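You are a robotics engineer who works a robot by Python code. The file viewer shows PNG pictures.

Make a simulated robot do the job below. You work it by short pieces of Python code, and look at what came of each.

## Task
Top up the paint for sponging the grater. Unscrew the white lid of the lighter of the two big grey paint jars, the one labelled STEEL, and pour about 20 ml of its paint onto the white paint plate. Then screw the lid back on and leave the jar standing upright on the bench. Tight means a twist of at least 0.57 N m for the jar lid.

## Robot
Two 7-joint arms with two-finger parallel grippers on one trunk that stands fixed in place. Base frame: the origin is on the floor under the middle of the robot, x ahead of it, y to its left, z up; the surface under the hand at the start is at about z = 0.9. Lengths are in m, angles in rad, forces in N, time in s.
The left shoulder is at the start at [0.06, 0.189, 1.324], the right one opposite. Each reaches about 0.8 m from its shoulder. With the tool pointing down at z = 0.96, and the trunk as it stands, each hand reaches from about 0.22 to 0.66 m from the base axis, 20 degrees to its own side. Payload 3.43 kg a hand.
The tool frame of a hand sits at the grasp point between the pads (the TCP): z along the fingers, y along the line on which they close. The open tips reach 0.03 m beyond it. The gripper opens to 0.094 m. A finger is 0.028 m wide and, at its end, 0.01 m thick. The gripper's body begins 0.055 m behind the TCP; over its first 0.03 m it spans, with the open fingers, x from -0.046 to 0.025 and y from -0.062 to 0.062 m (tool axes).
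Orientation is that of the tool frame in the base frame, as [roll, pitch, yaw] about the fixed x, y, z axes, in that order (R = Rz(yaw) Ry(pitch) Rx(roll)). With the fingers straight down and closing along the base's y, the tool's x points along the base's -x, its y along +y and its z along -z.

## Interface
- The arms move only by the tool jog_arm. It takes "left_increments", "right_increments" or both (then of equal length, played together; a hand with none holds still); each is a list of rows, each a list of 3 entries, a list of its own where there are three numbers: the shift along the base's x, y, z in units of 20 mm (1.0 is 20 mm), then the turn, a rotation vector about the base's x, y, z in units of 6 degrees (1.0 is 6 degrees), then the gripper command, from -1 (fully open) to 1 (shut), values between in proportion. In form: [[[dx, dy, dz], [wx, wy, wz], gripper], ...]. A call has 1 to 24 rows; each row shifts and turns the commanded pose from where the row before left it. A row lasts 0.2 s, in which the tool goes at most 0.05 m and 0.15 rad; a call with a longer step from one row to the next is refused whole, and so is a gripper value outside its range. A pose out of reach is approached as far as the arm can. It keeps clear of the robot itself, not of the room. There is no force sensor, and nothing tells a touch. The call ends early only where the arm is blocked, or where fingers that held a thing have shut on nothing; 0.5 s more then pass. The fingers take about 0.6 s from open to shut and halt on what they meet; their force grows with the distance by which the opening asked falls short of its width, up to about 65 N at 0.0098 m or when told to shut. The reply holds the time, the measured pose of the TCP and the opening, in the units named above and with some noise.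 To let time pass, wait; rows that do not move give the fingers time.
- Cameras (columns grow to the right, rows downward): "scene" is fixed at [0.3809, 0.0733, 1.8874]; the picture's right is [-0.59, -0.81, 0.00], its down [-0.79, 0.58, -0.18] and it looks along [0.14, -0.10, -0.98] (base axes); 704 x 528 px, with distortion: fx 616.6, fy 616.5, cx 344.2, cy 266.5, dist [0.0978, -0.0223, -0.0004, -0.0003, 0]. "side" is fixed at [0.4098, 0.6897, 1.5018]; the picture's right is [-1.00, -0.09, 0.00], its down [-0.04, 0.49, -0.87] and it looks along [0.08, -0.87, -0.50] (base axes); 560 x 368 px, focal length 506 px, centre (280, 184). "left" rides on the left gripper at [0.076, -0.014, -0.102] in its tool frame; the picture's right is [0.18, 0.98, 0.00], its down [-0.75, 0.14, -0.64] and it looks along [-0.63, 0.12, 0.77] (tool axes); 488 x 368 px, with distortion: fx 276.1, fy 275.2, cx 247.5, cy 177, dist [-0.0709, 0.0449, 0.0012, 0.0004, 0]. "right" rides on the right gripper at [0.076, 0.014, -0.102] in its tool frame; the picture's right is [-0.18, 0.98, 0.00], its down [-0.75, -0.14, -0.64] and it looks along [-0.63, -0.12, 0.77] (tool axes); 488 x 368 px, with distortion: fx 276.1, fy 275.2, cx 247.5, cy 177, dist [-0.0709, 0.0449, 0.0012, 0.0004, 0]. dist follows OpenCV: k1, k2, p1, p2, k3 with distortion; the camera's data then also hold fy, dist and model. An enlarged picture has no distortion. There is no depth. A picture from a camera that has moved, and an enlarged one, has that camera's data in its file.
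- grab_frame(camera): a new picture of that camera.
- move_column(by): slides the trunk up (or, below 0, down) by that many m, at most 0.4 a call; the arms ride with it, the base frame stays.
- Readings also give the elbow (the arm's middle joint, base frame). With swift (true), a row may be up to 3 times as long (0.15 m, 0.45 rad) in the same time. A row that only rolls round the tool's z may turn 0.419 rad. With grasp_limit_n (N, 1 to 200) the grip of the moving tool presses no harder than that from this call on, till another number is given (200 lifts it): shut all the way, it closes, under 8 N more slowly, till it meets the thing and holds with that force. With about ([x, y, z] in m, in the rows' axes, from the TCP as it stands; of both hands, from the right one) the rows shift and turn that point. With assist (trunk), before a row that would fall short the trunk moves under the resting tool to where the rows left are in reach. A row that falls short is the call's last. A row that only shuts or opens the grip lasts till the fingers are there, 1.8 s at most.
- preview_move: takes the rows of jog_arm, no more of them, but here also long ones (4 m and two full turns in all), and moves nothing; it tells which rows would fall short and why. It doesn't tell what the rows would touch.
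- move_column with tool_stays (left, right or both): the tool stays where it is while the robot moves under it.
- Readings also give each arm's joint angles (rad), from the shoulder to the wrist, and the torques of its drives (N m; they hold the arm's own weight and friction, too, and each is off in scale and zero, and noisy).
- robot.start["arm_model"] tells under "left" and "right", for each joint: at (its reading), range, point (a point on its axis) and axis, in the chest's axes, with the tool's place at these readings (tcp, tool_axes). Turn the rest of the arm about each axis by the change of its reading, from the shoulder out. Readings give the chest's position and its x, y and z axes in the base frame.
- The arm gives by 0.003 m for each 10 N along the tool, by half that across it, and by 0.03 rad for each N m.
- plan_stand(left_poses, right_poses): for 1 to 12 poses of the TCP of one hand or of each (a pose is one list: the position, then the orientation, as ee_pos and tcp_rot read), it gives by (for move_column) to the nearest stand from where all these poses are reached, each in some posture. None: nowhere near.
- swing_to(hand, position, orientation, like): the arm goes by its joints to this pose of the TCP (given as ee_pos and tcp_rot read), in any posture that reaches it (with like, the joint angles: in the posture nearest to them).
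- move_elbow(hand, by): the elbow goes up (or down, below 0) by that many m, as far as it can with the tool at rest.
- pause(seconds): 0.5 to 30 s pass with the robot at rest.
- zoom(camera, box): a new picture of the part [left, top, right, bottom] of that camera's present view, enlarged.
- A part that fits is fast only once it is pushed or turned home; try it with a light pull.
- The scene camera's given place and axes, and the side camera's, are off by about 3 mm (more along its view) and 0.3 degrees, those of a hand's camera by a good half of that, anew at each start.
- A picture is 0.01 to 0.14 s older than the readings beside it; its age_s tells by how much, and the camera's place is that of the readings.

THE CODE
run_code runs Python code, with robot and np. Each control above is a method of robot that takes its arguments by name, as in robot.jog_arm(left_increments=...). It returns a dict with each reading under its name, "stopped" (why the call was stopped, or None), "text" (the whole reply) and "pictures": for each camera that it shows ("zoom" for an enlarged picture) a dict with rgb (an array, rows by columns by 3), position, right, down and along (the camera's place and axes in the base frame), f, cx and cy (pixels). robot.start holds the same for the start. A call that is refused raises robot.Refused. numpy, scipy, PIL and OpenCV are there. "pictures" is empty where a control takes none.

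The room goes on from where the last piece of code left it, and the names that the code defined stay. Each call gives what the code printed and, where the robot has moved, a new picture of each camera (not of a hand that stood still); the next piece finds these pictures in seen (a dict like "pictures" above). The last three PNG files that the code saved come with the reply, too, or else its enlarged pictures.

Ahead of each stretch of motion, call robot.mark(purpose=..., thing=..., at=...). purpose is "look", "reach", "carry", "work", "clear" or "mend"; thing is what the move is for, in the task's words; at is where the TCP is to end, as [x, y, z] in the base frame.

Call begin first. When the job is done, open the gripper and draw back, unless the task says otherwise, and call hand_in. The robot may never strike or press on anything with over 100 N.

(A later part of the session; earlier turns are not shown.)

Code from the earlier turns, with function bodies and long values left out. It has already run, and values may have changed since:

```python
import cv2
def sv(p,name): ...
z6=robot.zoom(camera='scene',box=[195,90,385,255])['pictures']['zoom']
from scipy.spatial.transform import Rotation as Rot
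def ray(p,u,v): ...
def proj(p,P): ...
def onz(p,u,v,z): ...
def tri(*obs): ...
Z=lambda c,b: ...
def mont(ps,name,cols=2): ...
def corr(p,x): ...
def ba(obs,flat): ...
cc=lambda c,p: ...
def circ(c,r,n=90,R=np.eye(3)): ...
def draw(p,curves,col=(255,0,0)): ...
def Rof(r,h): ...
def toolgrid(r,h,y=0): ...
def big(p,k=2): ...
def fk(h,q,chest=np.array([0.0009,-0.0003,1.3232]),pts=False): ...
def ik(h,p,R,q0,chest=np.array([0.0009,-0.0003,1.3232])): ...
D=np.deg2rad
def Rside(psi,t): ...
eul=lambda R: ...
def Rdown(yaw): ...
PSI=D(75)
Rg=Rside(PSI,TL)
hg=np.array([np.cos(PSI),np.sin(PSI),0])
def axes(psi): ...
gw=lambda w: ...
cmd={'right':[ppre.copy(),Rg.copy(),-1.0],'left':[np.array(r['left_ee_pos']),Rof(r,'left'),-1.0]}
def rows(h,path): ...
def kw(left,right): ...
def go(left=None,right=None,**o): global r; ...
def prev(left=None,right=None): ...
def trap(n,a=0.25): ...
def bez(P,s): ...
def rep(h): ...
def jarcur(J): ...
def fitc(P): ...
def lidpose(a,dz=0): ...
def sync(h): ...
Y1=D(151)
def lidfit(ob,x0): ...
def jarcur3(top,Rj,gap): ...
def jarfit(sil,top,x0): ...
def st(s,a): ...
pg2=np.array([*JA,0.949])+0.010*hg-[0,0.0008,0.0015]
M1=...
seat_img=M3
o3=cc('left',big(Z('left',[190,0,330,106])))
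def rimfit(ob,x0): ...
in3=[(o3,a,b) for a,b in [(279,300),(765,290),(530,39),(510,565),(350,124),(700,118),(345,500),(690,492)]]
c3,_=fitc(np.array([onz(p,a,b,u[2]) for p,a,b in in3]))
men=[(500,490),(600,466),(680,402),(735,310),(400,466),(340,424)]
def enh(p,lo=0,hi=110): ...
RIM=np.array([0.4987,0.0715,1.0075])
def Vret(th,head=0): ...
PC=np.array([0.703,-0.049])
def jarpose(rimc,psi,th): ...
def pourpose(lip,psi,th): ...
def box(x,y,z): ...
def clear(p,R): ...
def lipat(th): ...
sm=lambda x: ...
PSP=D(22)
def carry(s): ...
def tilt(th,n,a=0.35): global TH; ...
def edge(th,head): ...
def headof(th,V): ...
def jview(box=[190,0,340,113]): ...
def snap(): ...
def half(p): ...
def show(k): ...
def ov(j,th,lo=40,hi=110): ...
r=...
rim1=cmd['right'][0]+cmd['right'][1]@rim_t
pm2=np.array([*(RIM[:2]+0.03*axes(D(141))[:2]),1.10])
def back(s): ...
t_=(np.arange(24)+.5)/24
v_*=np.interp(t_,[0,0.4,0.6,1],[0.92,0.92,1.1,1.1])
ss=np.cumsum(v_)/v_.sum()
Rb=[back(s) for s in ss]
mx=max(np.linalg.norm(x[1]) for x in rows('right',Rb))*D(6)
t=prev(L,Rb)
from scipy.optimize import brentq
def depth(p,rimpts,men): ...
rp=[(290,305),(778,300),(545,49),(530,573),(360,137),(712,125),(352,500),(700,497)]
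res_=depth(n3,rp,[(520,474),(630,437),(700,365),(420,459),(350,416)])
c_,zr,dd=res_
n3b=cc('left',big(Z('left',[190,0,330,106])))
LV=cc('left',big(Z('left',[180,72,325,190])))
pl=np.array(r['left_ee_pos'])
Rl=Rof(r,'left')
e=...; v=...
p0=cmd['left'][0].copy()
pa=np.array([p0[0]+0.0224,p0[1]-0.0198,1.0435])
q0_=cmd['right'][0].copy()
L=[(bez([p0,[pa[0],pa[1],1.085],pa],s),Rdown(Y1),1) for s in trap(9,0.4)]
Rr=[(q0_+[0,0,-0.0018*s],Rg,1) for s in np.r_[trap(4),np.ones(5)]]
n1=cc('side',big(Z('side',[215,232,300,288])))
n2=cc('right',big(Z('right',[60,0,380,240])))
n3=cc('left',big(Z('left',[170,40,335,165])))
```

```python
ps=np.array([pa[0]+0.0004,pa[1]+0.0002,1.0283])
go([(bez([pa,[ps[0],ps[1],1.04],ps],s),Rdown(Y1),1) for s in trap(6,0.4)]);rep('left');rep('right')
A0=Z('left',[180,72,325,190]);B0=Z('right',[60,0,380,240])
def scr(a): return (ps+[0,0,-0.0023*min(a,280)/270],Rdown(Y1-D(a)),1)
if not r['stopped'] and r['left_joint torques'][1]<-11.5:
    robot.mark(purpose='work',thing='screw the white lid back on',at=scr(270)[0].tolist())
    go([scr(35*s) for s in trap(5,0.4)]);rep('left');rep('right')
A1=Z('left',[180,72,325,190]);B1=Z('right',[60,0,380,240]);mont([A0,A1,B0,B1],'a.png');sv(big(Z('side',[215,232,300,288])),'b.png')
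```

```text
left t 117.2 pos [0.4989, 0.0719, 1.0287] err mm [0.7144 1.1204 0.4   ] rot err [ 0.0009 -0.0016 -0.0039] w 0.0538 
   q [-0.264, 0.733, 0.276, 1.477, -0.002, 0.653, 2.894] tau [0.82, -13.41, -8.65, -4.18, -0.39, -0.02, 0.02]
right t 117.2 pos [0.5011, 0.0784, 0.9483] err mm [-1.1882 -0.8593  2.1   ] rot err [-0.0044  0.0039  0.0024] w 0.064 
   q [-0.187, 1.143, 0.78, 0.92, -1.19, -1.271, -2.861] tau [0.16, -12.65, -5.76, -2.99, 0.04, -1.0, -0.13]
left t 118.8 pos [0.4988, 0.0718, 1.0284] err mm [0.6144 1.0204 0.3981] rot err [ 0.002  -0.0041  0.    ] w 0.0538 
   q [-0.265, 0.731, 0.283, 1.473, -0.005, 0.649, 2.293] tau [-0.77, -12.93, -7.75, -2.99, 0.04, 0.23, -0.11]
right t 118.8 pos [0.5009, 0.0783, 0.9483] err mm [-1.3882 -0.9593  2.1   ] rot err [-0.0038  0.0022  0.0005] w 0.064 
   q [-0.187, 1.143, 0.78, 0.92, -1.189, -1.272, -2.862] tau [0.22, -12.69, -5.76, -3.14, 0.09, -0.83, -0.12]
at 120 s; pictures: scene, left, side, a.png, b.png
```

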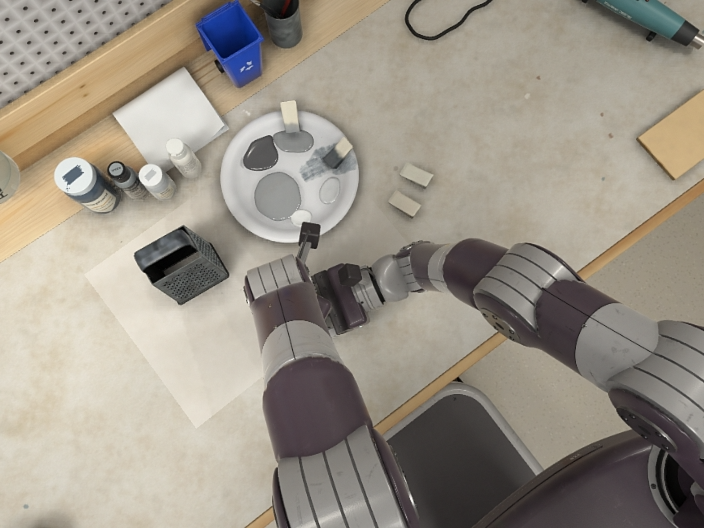

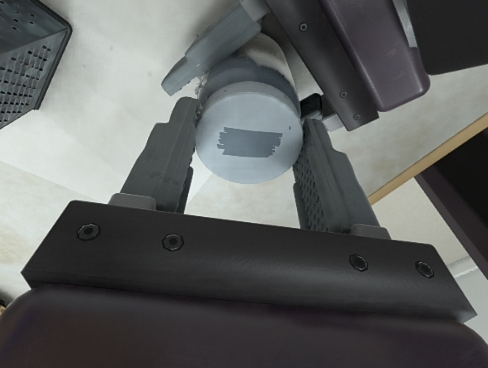

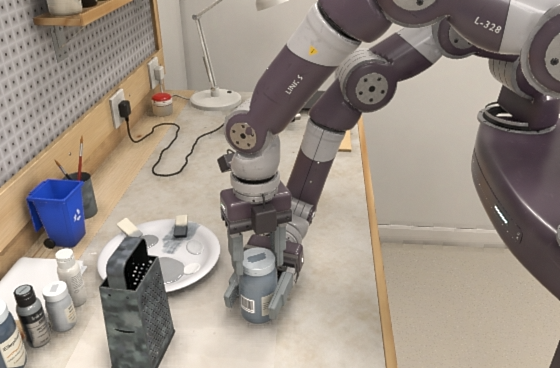

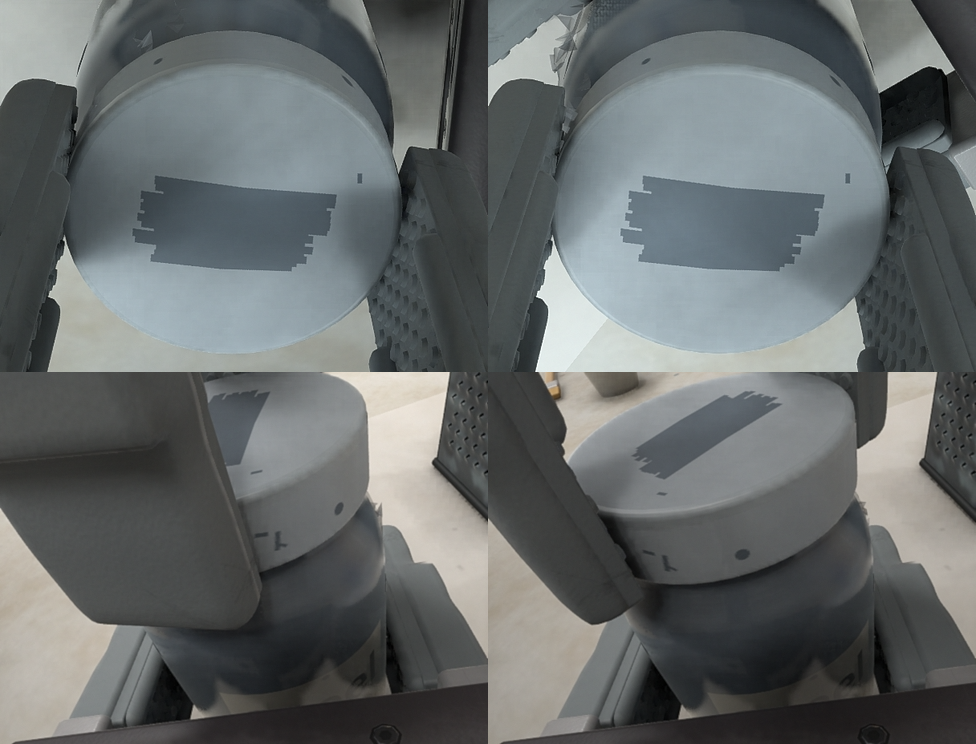

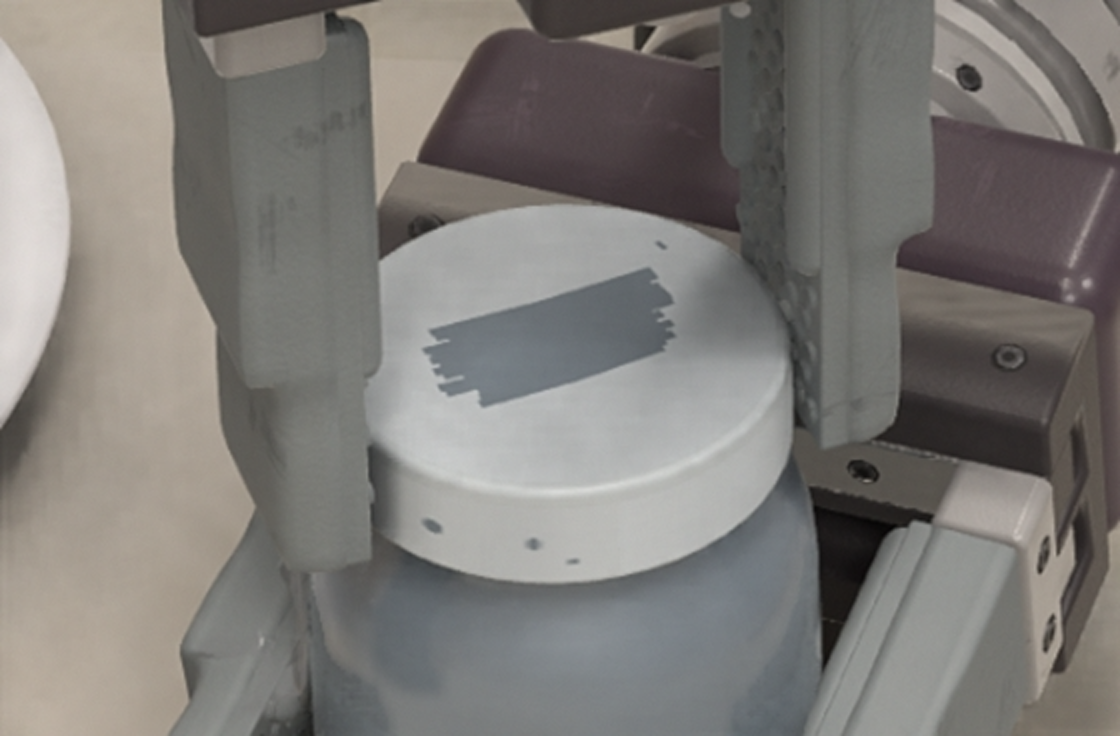

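```python
def plate():
    p=cc('scene',Z('scene',[195,90,385,255]))
    T=cv2.cvtColor(z6['rgb'],cv2.COLOR_RGB2GRAY)[135:260,185:312];m=cv2.matchTemplate(cv2.cvtColor(p['rgb'],cv2.COLOR_RGB2GRAY),T,cv2.TM_CCOEFF_NORMED)
    _,sc,_,loc=cv2.minMaxLoc(m);print('plate shift mm',(onz(p,loc[0]+63,loc[1]+62,0.903)-onz(p,248,197,0.903))*1000,round(sc,2));return p
sv(draw(plate(),[circ([*PC,0.917],0.114,300)]),'a.png')
```

```text
plate shift mm [-2.6686 -4.5238  0.    ] 0.97
at 121 s; pictures: a.png
```

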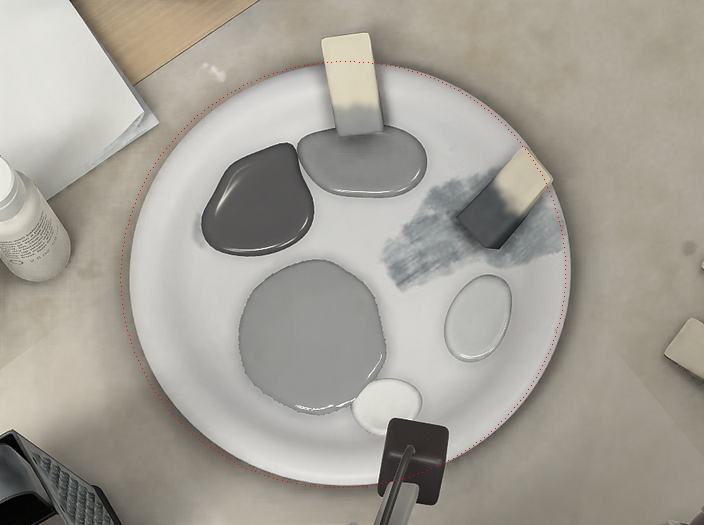

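```python
UP=np.array([0,0,0.0012])
def scr(a,u=1): return (ps+[0,0,-0.0023*min(a,280)/270]+UP*u,Rdown(Y1-D(a)),1)
ang=35+np.cumsum([5,10,15,18,18,18,18,18,18,18,16,12,7,4]);print(ang[-1])
uu=np.minimum(1,np.arange(1,len(ang)+1)/3);q0_=cmd['right'][0].copy()
L=[scr(a,u) for a,u in zip(ang,uu)];Rr=[(q0_+UP*u,Rg,1) for u in uu];t=prev(L,Rr);print(t)
if 'every row' in t: go(L,Rr);rep('left');rep('right')
A2=Z('left',[180,72,325,190]);B2=Z('right',[60,0,380,240]);mont([A1,A2,half(seat_img),B2],'a.png');sv(big(Z('side',[215,232,300,288])),'b.png');_=plate()
```

```text
230
every row is in reach
left t 124.5 pos [0.4987, 0.0722, 1.0273] err mm [ 0.5144  1.4204 -0.2407] rot err [-0.0066  0.0024  0.0012] w 0.0538 
   q [-0.26, 0.719, 0.314, 1.45, 0.007, 0.656, -1.122] tau [-0.07, -12.74, -8.33, -3.56, -0.36, 0.31, -0.03]
right t 124.5 pos [0.5013, 0.0805, 0.9484] err mm [-0.9882  1.2407  1.    ] rot err [-0.0086  0.0036 -0.0005] w 0.064 
   q [-0.19, 1.136, 0.784, 0.927, -1.187, -1.265, -2.862] tau [1.41, -14.89, -7.26, -4.96, 0.77, -1.8, -0.1]
plate shift mm [-2.6686 -4.5238  0.    ] 0.98
at 126 s; pictures: scene, left, side, a.png, b.png
```

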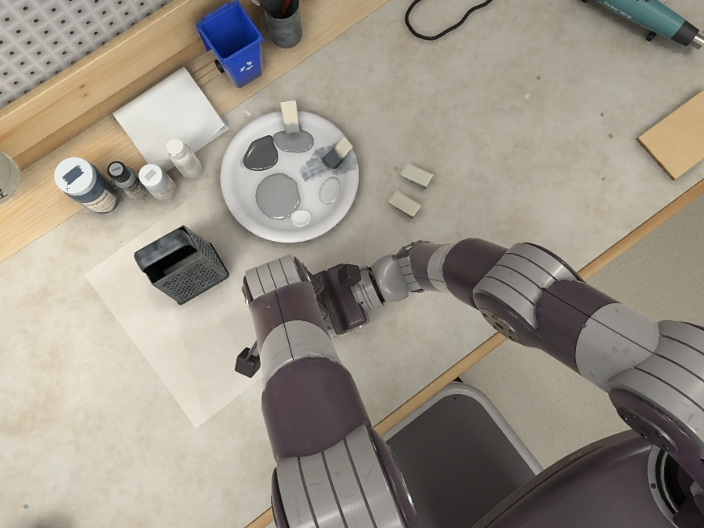

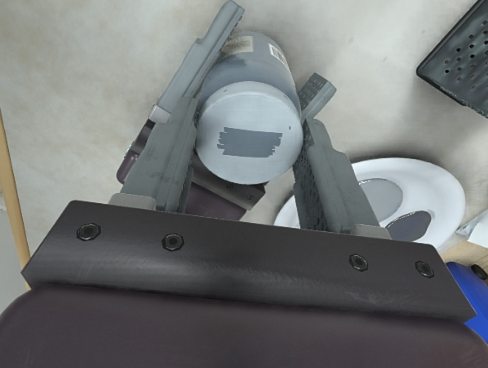

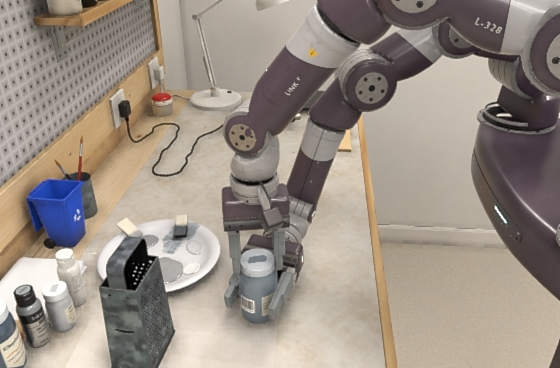

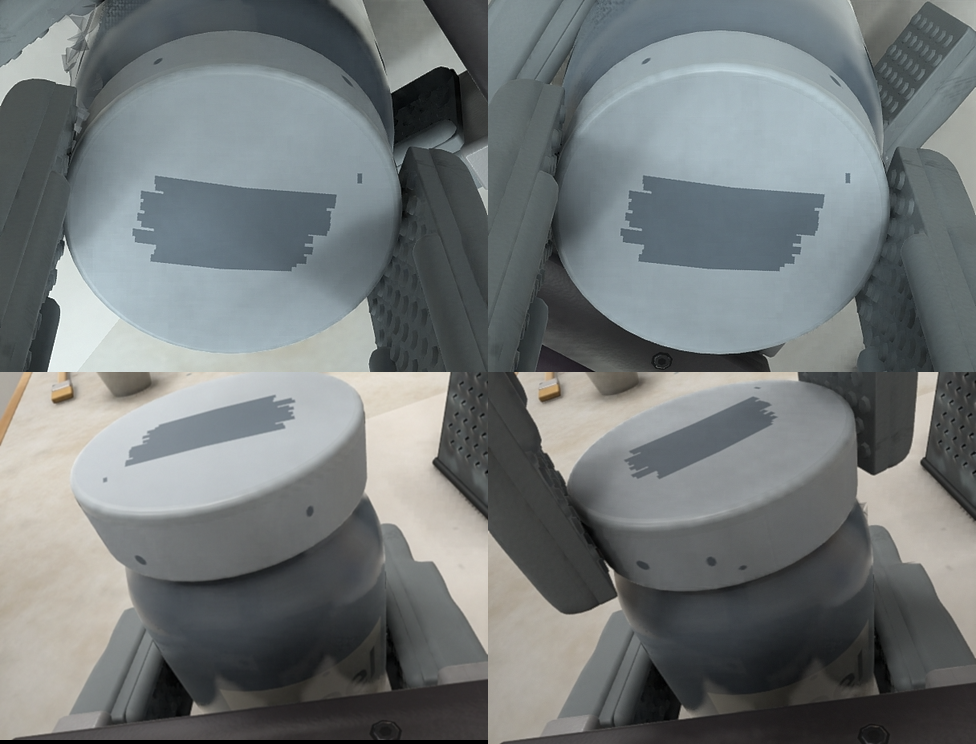

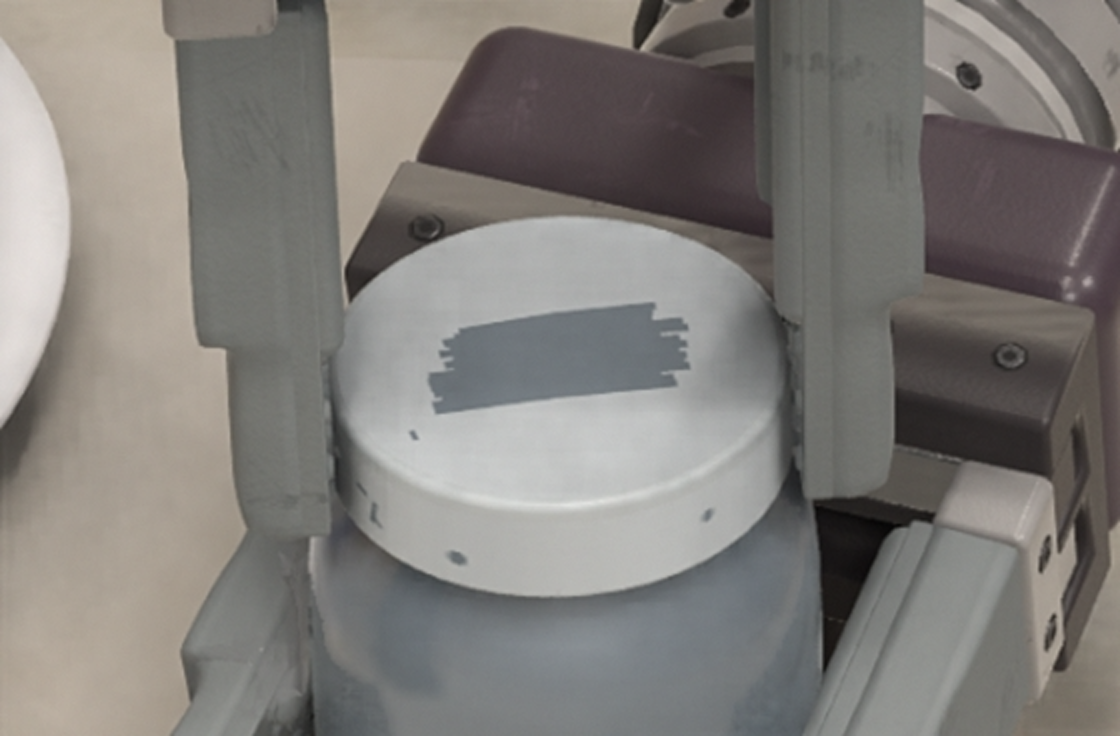

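```python
A=230.
def step(da,n=1,**o):
    global A
    go([scr(A+da*(i+1)/n) for i in range(n)],**o);A+=da
    e=Rot.from_matrix(Rof(r,'left')@cmd['left'][1].T).as_rotvec();e2=Rot.from_matrix(Rof(r,'right')@Rg.T).as_rotvec()
    print(A,r['t'],'tauL',r['left_joint torques'],'eL',e,'eR',e2,'tauR',r['right_joint torques'],r['left_gripper_width'],r['right_gripper_width'])
    return -(r['left_joint torques'][6]+0.05)
tq=step(15,3,grasp_limit_n=45)
while tq<0.2 and A<312 and not r['stopped']: tq=step(8)
A3=Z('left',[180,72,325,190]);B3=Z('right',[60,0,380,240]);mont([A2,A3,B2,B3],'a.png')
```

```text
245.0 127.2 tauL [0.73, -13.04, -7.92, -3.16, -0.42, 0.12, -0.12] eL [-0.0017  0.0037  0.001 ] eR [-0.0079  0.006   0.0013] tauR [0.76, -16.05, -7.14, -4.59, 0.77, -1.93, -0.18] 0.0535 0.064
253.0 127.8 tauL [-0.28, -12.79, -7.94, -3.38, -0.57, 0.16, -0.41] eL [-0.0005  0.0027  0.0126] eR [-0.009   0.0058 -0.0097] tauR [0.28, -15.63, -7.34, -5.27, 0.55, -1.99, -0.22] 0.0535 0.064
at 128 s; pictures: scene, left, side, a.png
```

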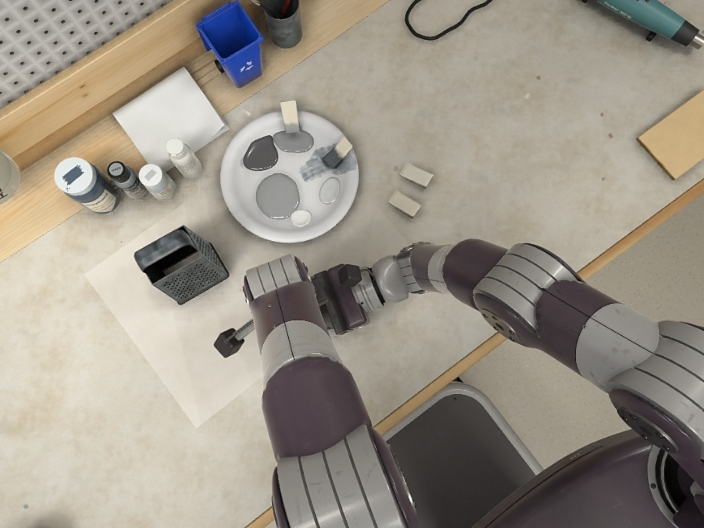

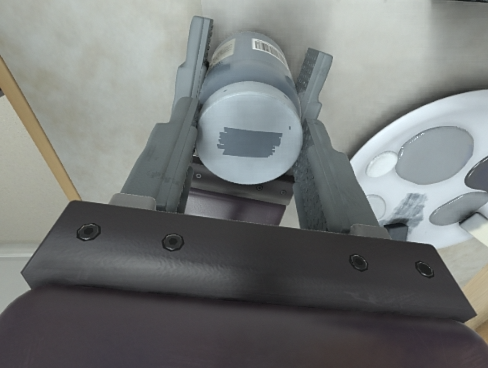

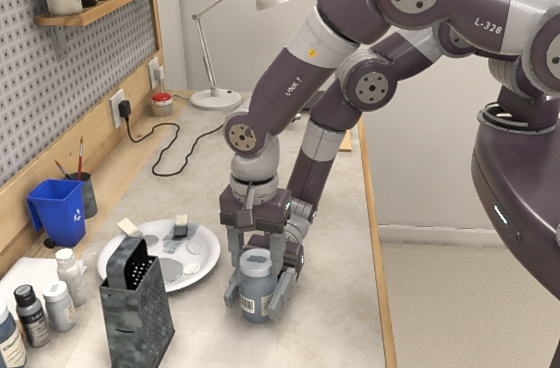

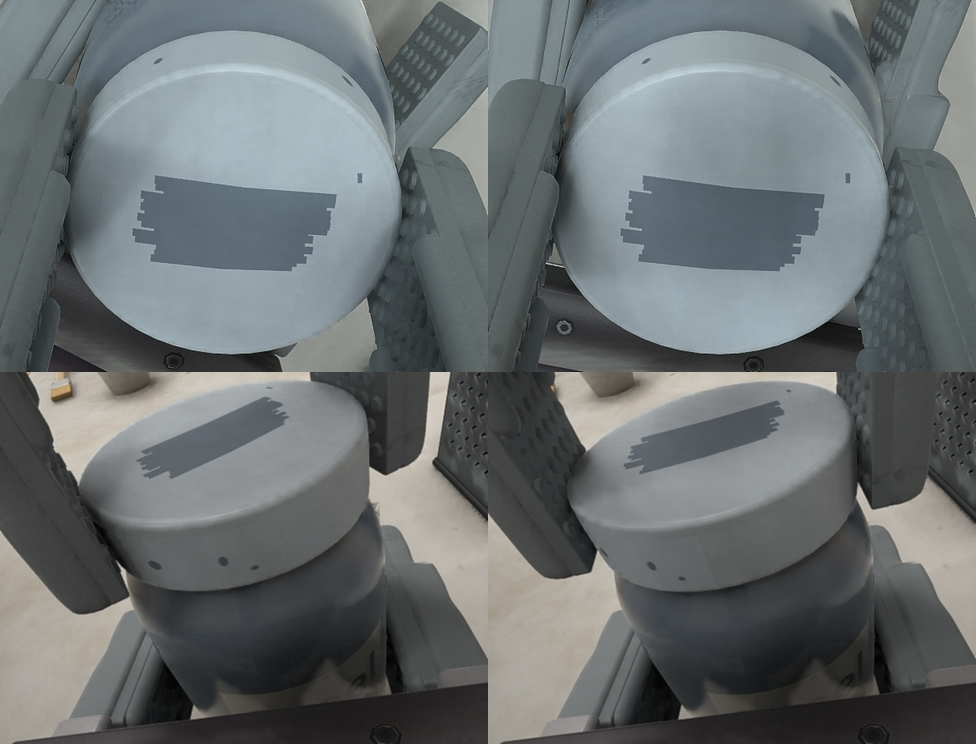

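```python
k=0
while tq<0.85 and k<6 and not r['stopped']:
    last=tq;tq=step(5 if tq<0.65 else 3);k+=1
    if tq<last+0.02: break
A4=Z('left',[180,72,325,190]);B4=Z('right',[60,0,380,240]);mont([A3,A4,B3,B4],'a.png')
```

```text
258.0 129.6 tauL [0.52, -12.85, -8.23, -3.48, -0.77, 0.22, -0.6] eL [-0.0046  0.002   0.0209] eR [-0.0094  0.0044 -0.0146] tauR [0.61, -15.24, -7.33, -5.13, 0.33, -2.02, -0.18] 0.0535 0.064
263.0 130.3 tauL [-1.05, -13.69, -7.87, -2.88, -0.46, 0.24, -0.37] eL [-0.0002  0.005   0.0092] eR [-0.0029  0.0053 -0.0088] tauR [0.36, -15.38, -7.53, -5.05, 0.36, -1.81, -0.24] 0.0535 0.0638
at 131 s; pictures: scene, left, side, a.png
```

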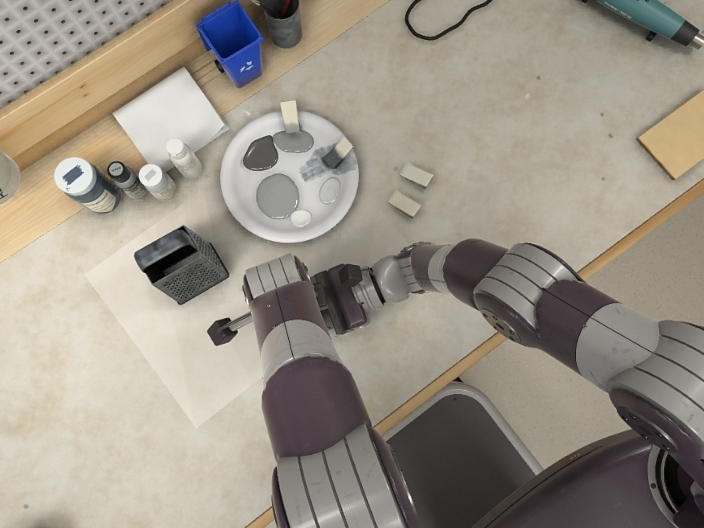

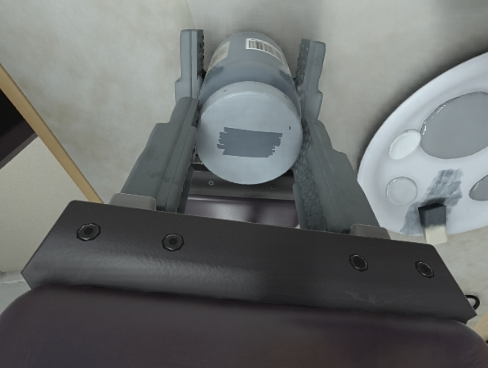

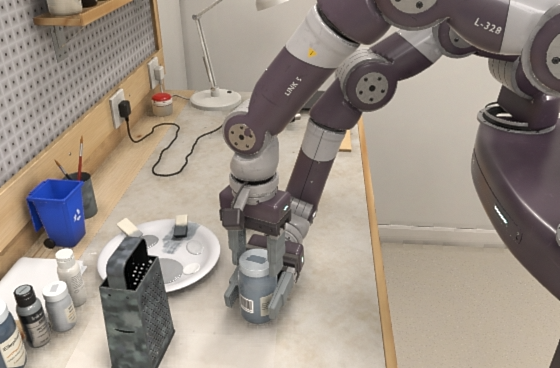

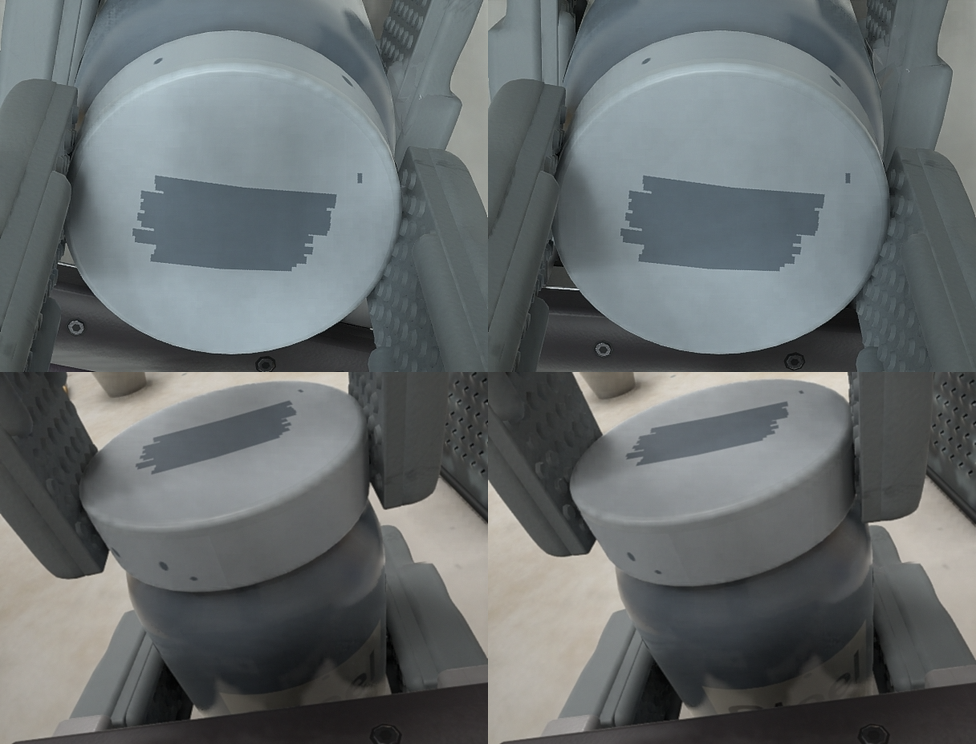

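```python
N1=cc('side',big(Z('side',[190,240,330,340])))
def crop(p,x0,y0,x1,y1,k=2):
    q=dict(p);q['rgb']=p['rgb'][y0:y1,x0:x1];q['cx']=p['cx']-x0;q['cy']=p['cy']-y0;return big(q,k)
Ca=crop(M1,340,40,740,640);Cb=crop(N1,340,40,740,640);mont([Ca,Cb],'a.png')
mont([enh(big(B3),0,170),enh(big(B4),0,170)],'b.png',1);N3=cc('left',big(Z('left',[175,15,335,135])));sv(N3,'c.png')
```

```text
at 131 s; pictures: a.png, b.png, c.png
```

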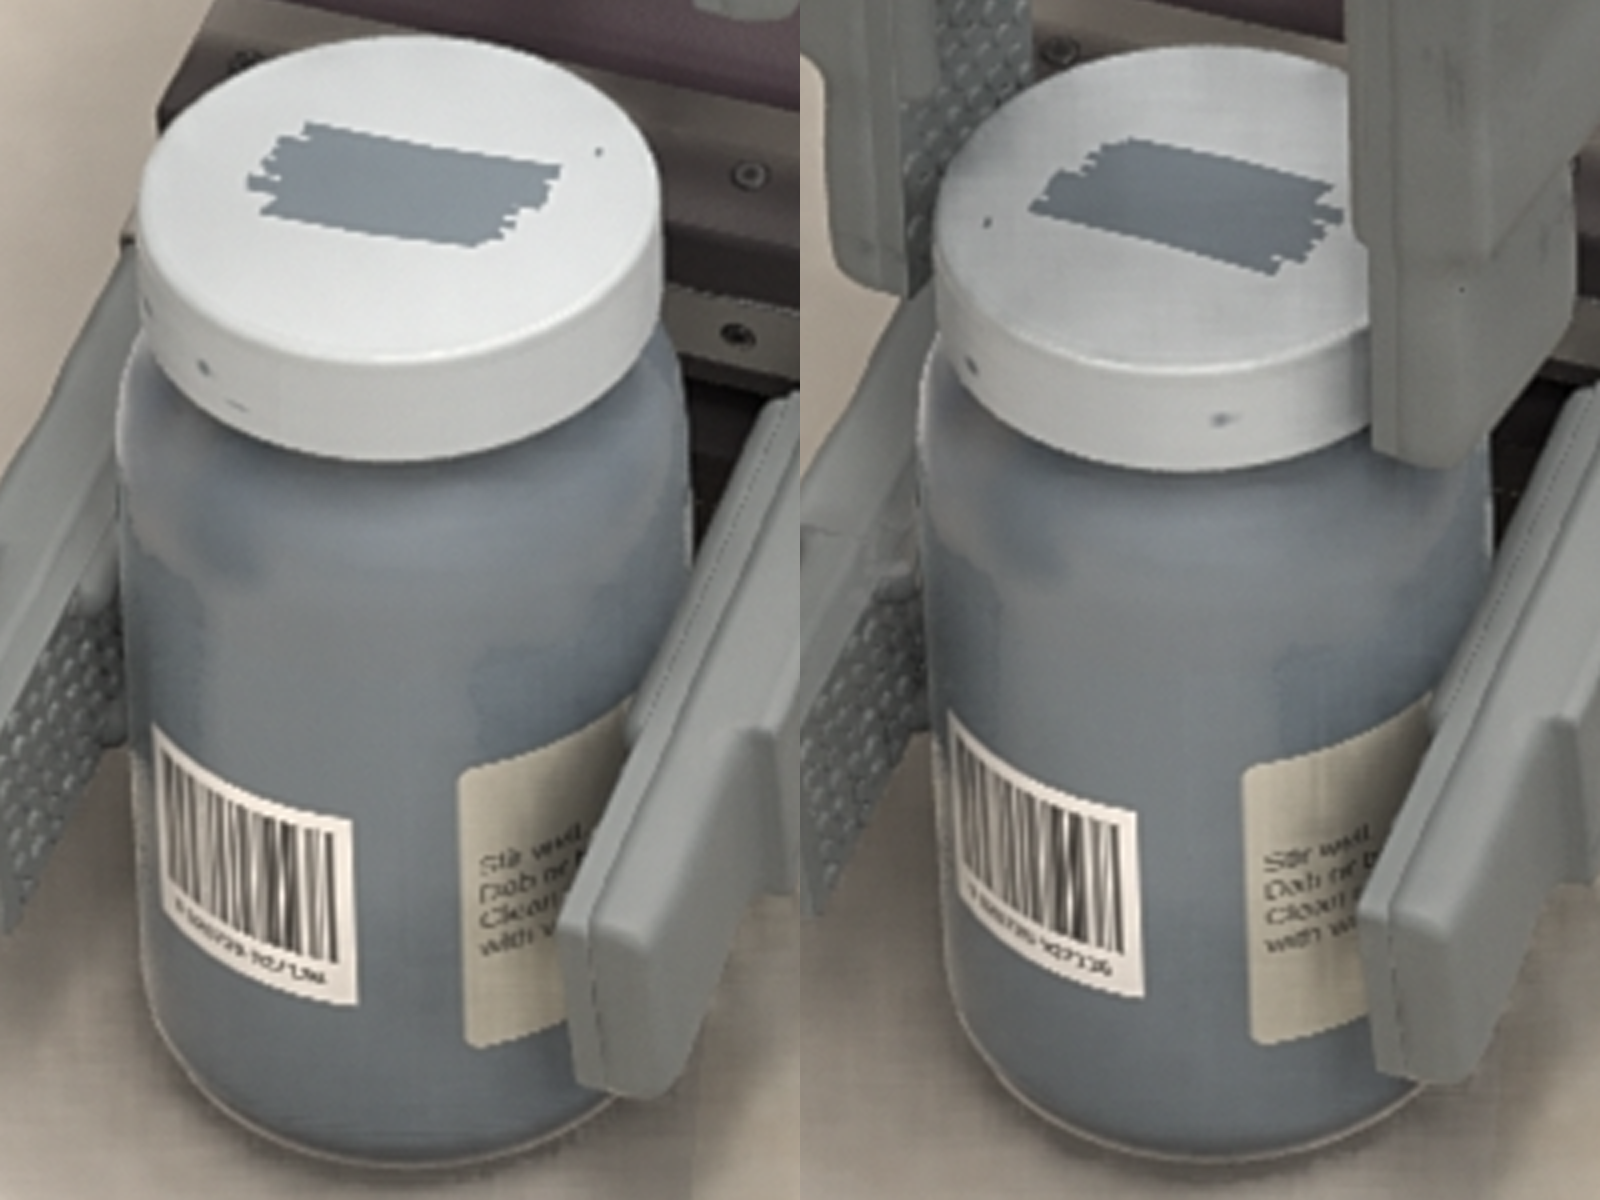

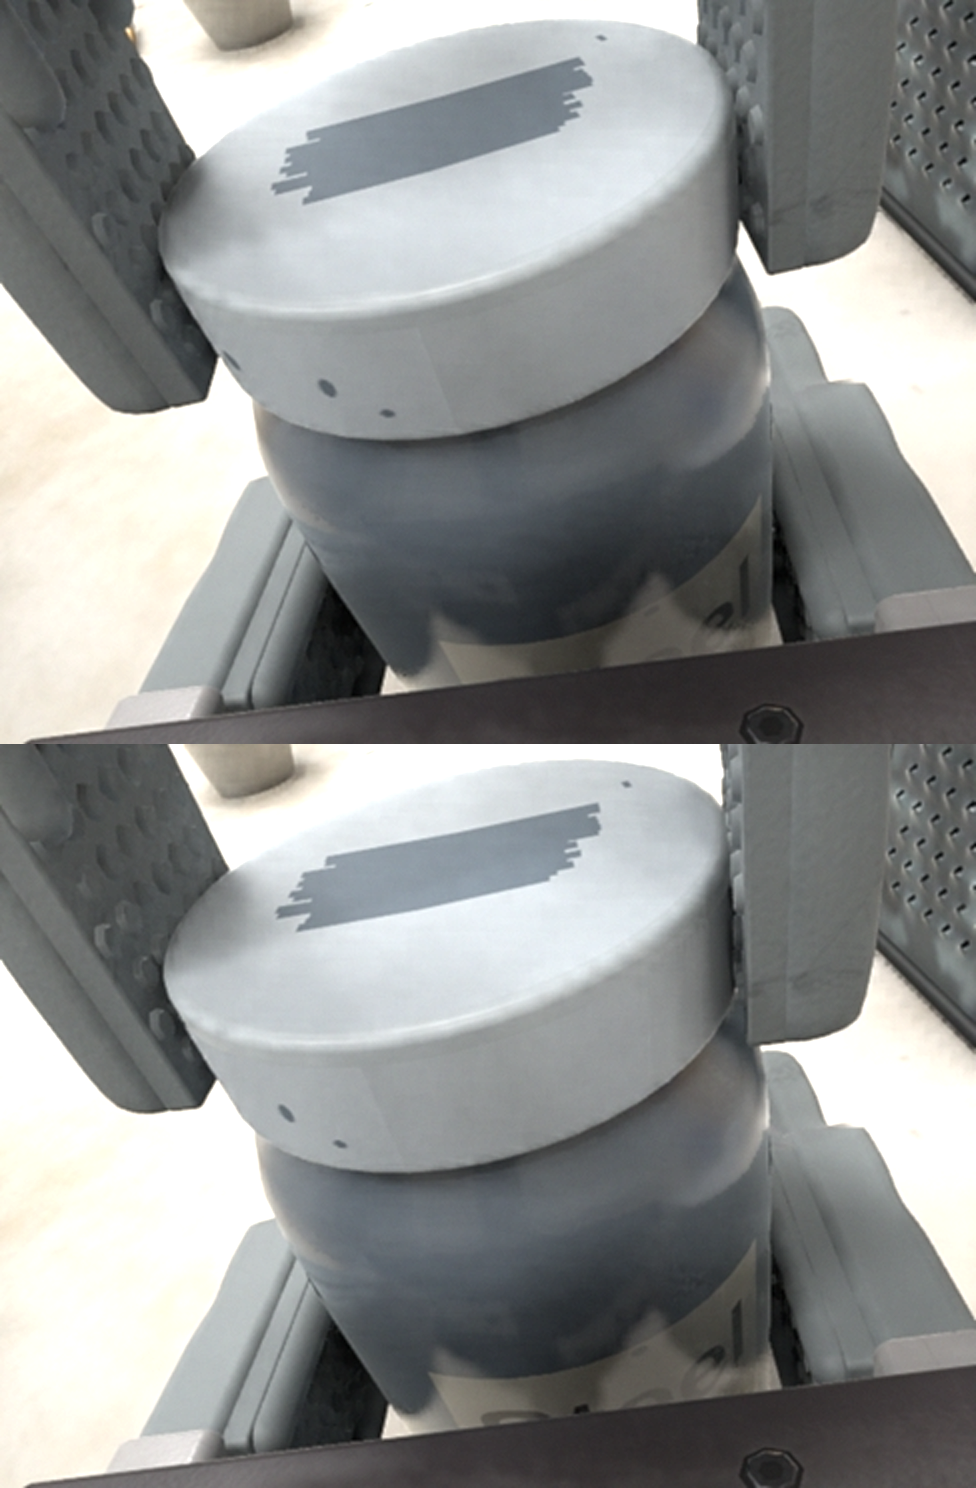

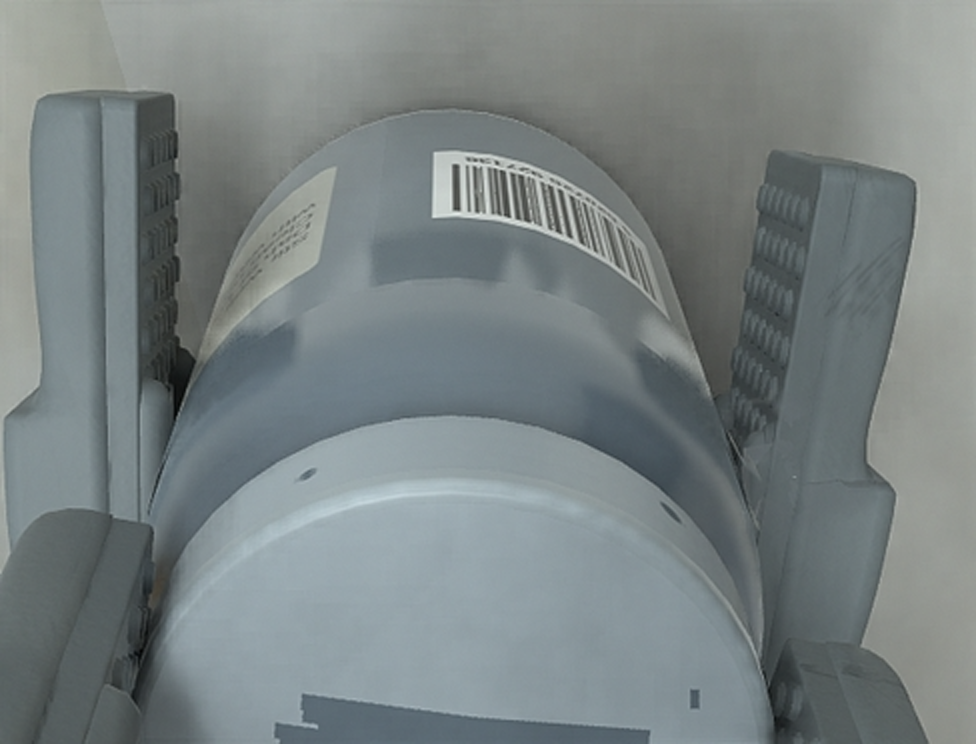

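```python
go(None,[(cmd['right'][0],Rg,1)],grasp_limit_n=200)
k=0
while tq<0.78 and k<3 and not r['stopped']:
    last=tq;tq=step(3,2);k+=1
    if tq<last-0.1: break
A5=Z('left',[180,72,325,190]);B5=Z('right',[60,0,380,240]);mont([A4,A5,B4,B5],'a.png')
N2=cc('side',big(Z('side',[190,240,330,340])));Cc=crop(N2,340,40,740,640);mont([Cb,Cc],'b.png')
```

```text
266.0 132.7 tauL [0.36, -13.89, -8.5, -3.01, -0.76, 0.56, -0.59] eL [-0.0056 -0.0003  0.0165] eR [-0.006   0.0019 -0.0084] tauR [0.85, -15.35, -6.88, -4.33, 0.45, -1.62, -0.05] 0.0535 0.0629
269.0 133.4 tauL [-0.18, -13.69, -8.49, -3.25, -1.08, 0.54, -0.76] eL [-0.0025  0.0017  0.0229] eR [-0.0047  0.0027 -0.0175] tauR [0.71, -14.43, -6.93, -4.59, 0.04, -1.49, -0.14] 0.0535 0.063
272.0 134.3 tauL [-1.46, -13.16, -8.3, -3.17, -0.92, 0.35, -0.92] eL [-0.0052  0.0049  0.0233] eR [-0.0065  0.0072 -0.0189] tauR [-0.06, -15.56, -7.73, -5.24, -0.46, -2.03, -0.3] 0.0535 0.063
at 135 s; pictures: scene, left, side, a.png, b.png
```

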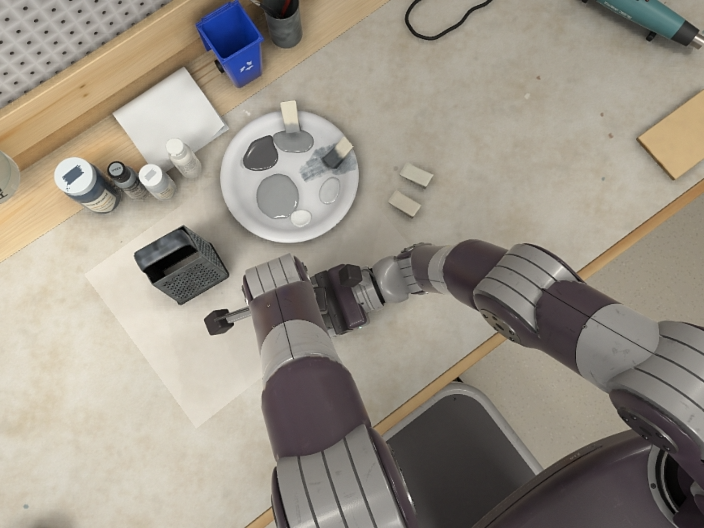

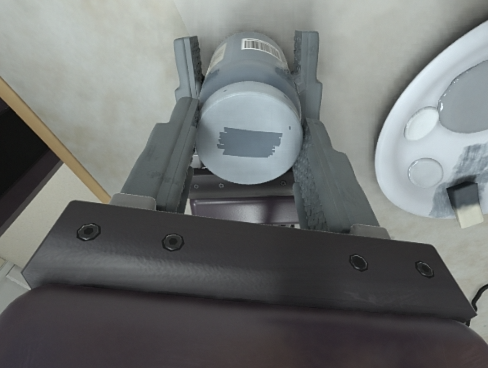

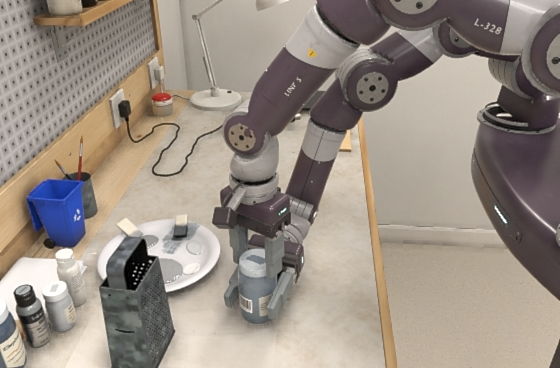

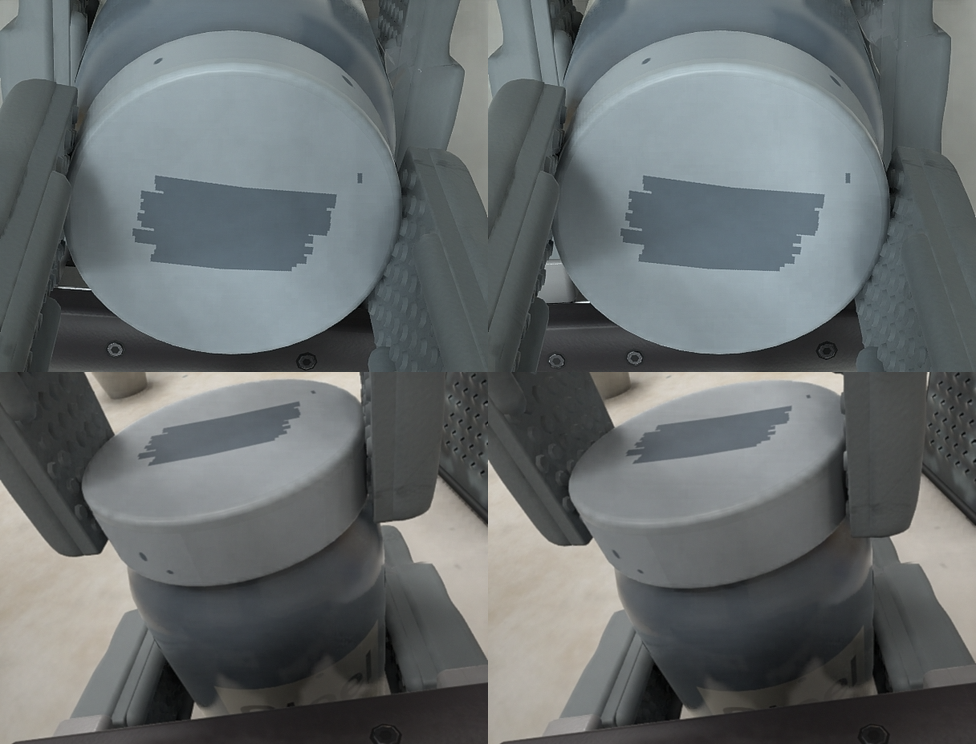

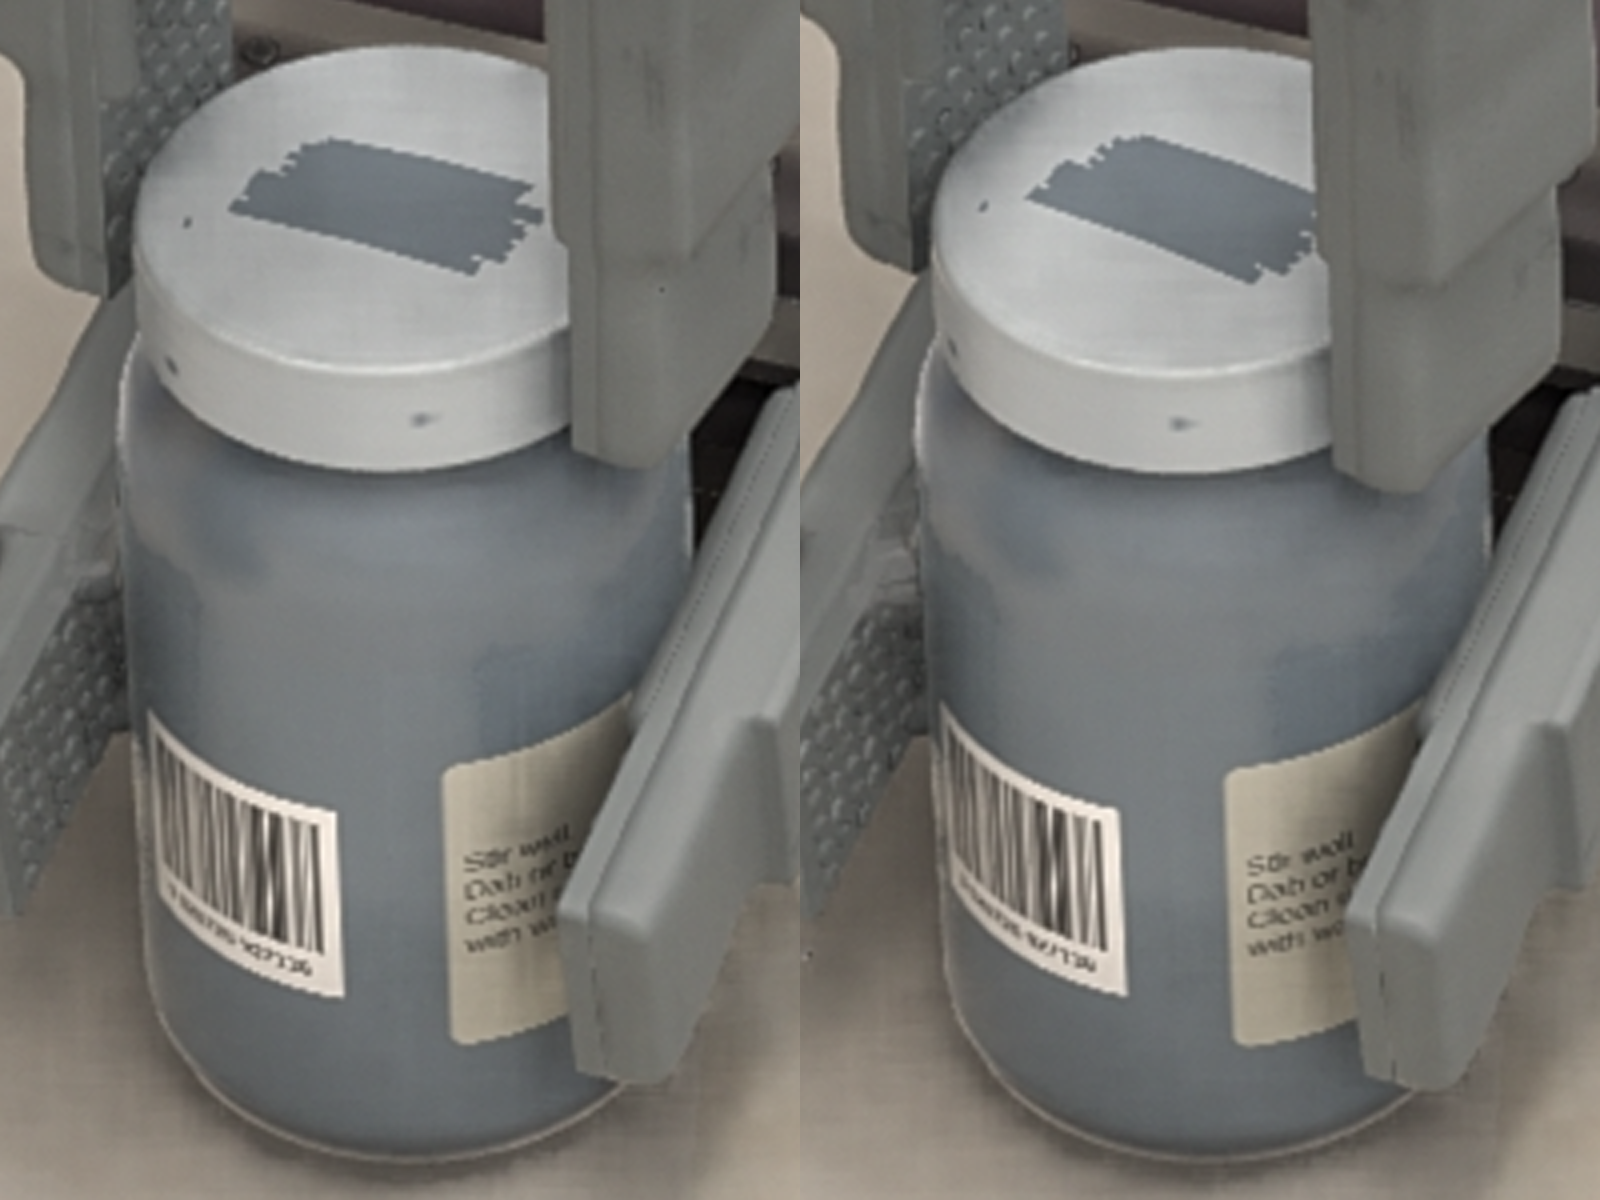

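```python
p0=cmd['left'][0].copy();RL=cmd['left'][1].copy();pe=np.array([0.42,0.17,1.14])
q0_=cmd['right'][0].copy();q1_=q0_-[0,0,0.0008];qe=q1_-0.12*hg+[0,0,0.03]
robot.mark(purpose='clear',thing='closed STEEL jar',at=pe.tolist())
go([(p0,RL,gw(0.076))]);rep('right')
n=19
sl=np.r_[trap(13,0.35),np.ones(n-13)]
L=[(bez([p0,p0+[0,0,0.06],p0+[0,0,0.09],pe],s),RL,gw(0.076+0.018*sm((s-0.4)/0.5))) for s in sl]
Rr=[(q1_,Rg,1)]*2+[(q1_,Rg,-1)]*5+[(bez([q1_,q1_-0.07*hg+[0,0,0.005],qe],s),Rg,-1) for s in trap(n-7,0.35)]
t=prev(L,Rr);print(t)
if 'every row' in t:
    go(L,Rr);rep('left');rep('right')
sv(big(Z('side',[175,235,335,340])),'a.png');sv(Z('scene',[170,90,450,360]),'b.png');sv(big(Z('right',[150,10,430,215])),'c.png');_=plate()
```

```text
right t 136.1 pos [0.5008, 0.0796, 0.9479] err mm [-1.4882  0.3407  0.5   ] rot err [-0.0057  0.0028  0.0015] w 0.063 
   q [-0.187, 1.138, 0.782, 0.923, -1.192, -1.271, -2.862] tau [0.11, -15.18, -6.84, -4.24, 0.76, -1.52, -0.13]
every row is in reach
left t 140.6 pos [0.4212, 0.1719, 1.139] err mm [ 1.2  1.9 -1. ] rot err [-0.0031 -0.0012 -0.0037] w 0.0919 
   q [-0.047, 0.236, 0.339, 1.84, 0.003, 0.728, -2.072] tau [-0.28, -9.86, -8.0, -4.11, -0.07, 0.02, -0.04]
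right t 140.6 pos [0.4703, -0.0373, 0.9775] err mm [-0.9299 -0.6482  0.9   ] rot err [-0.0054  0.0041  0.0004] w 0.0939 
   q [0.119, 0.939, 0.904, 1.101, -1.468, -1.367, -2.941] tau [0.48, -12.2, -5.98, -3.0, 0.39, -1.12, -0.11]
plate shift mm [-2.3567 -4.1031  0.    ] 0.97
at 141 s; pictures: scene, right, left, side, a.png, b.png, c.png
```

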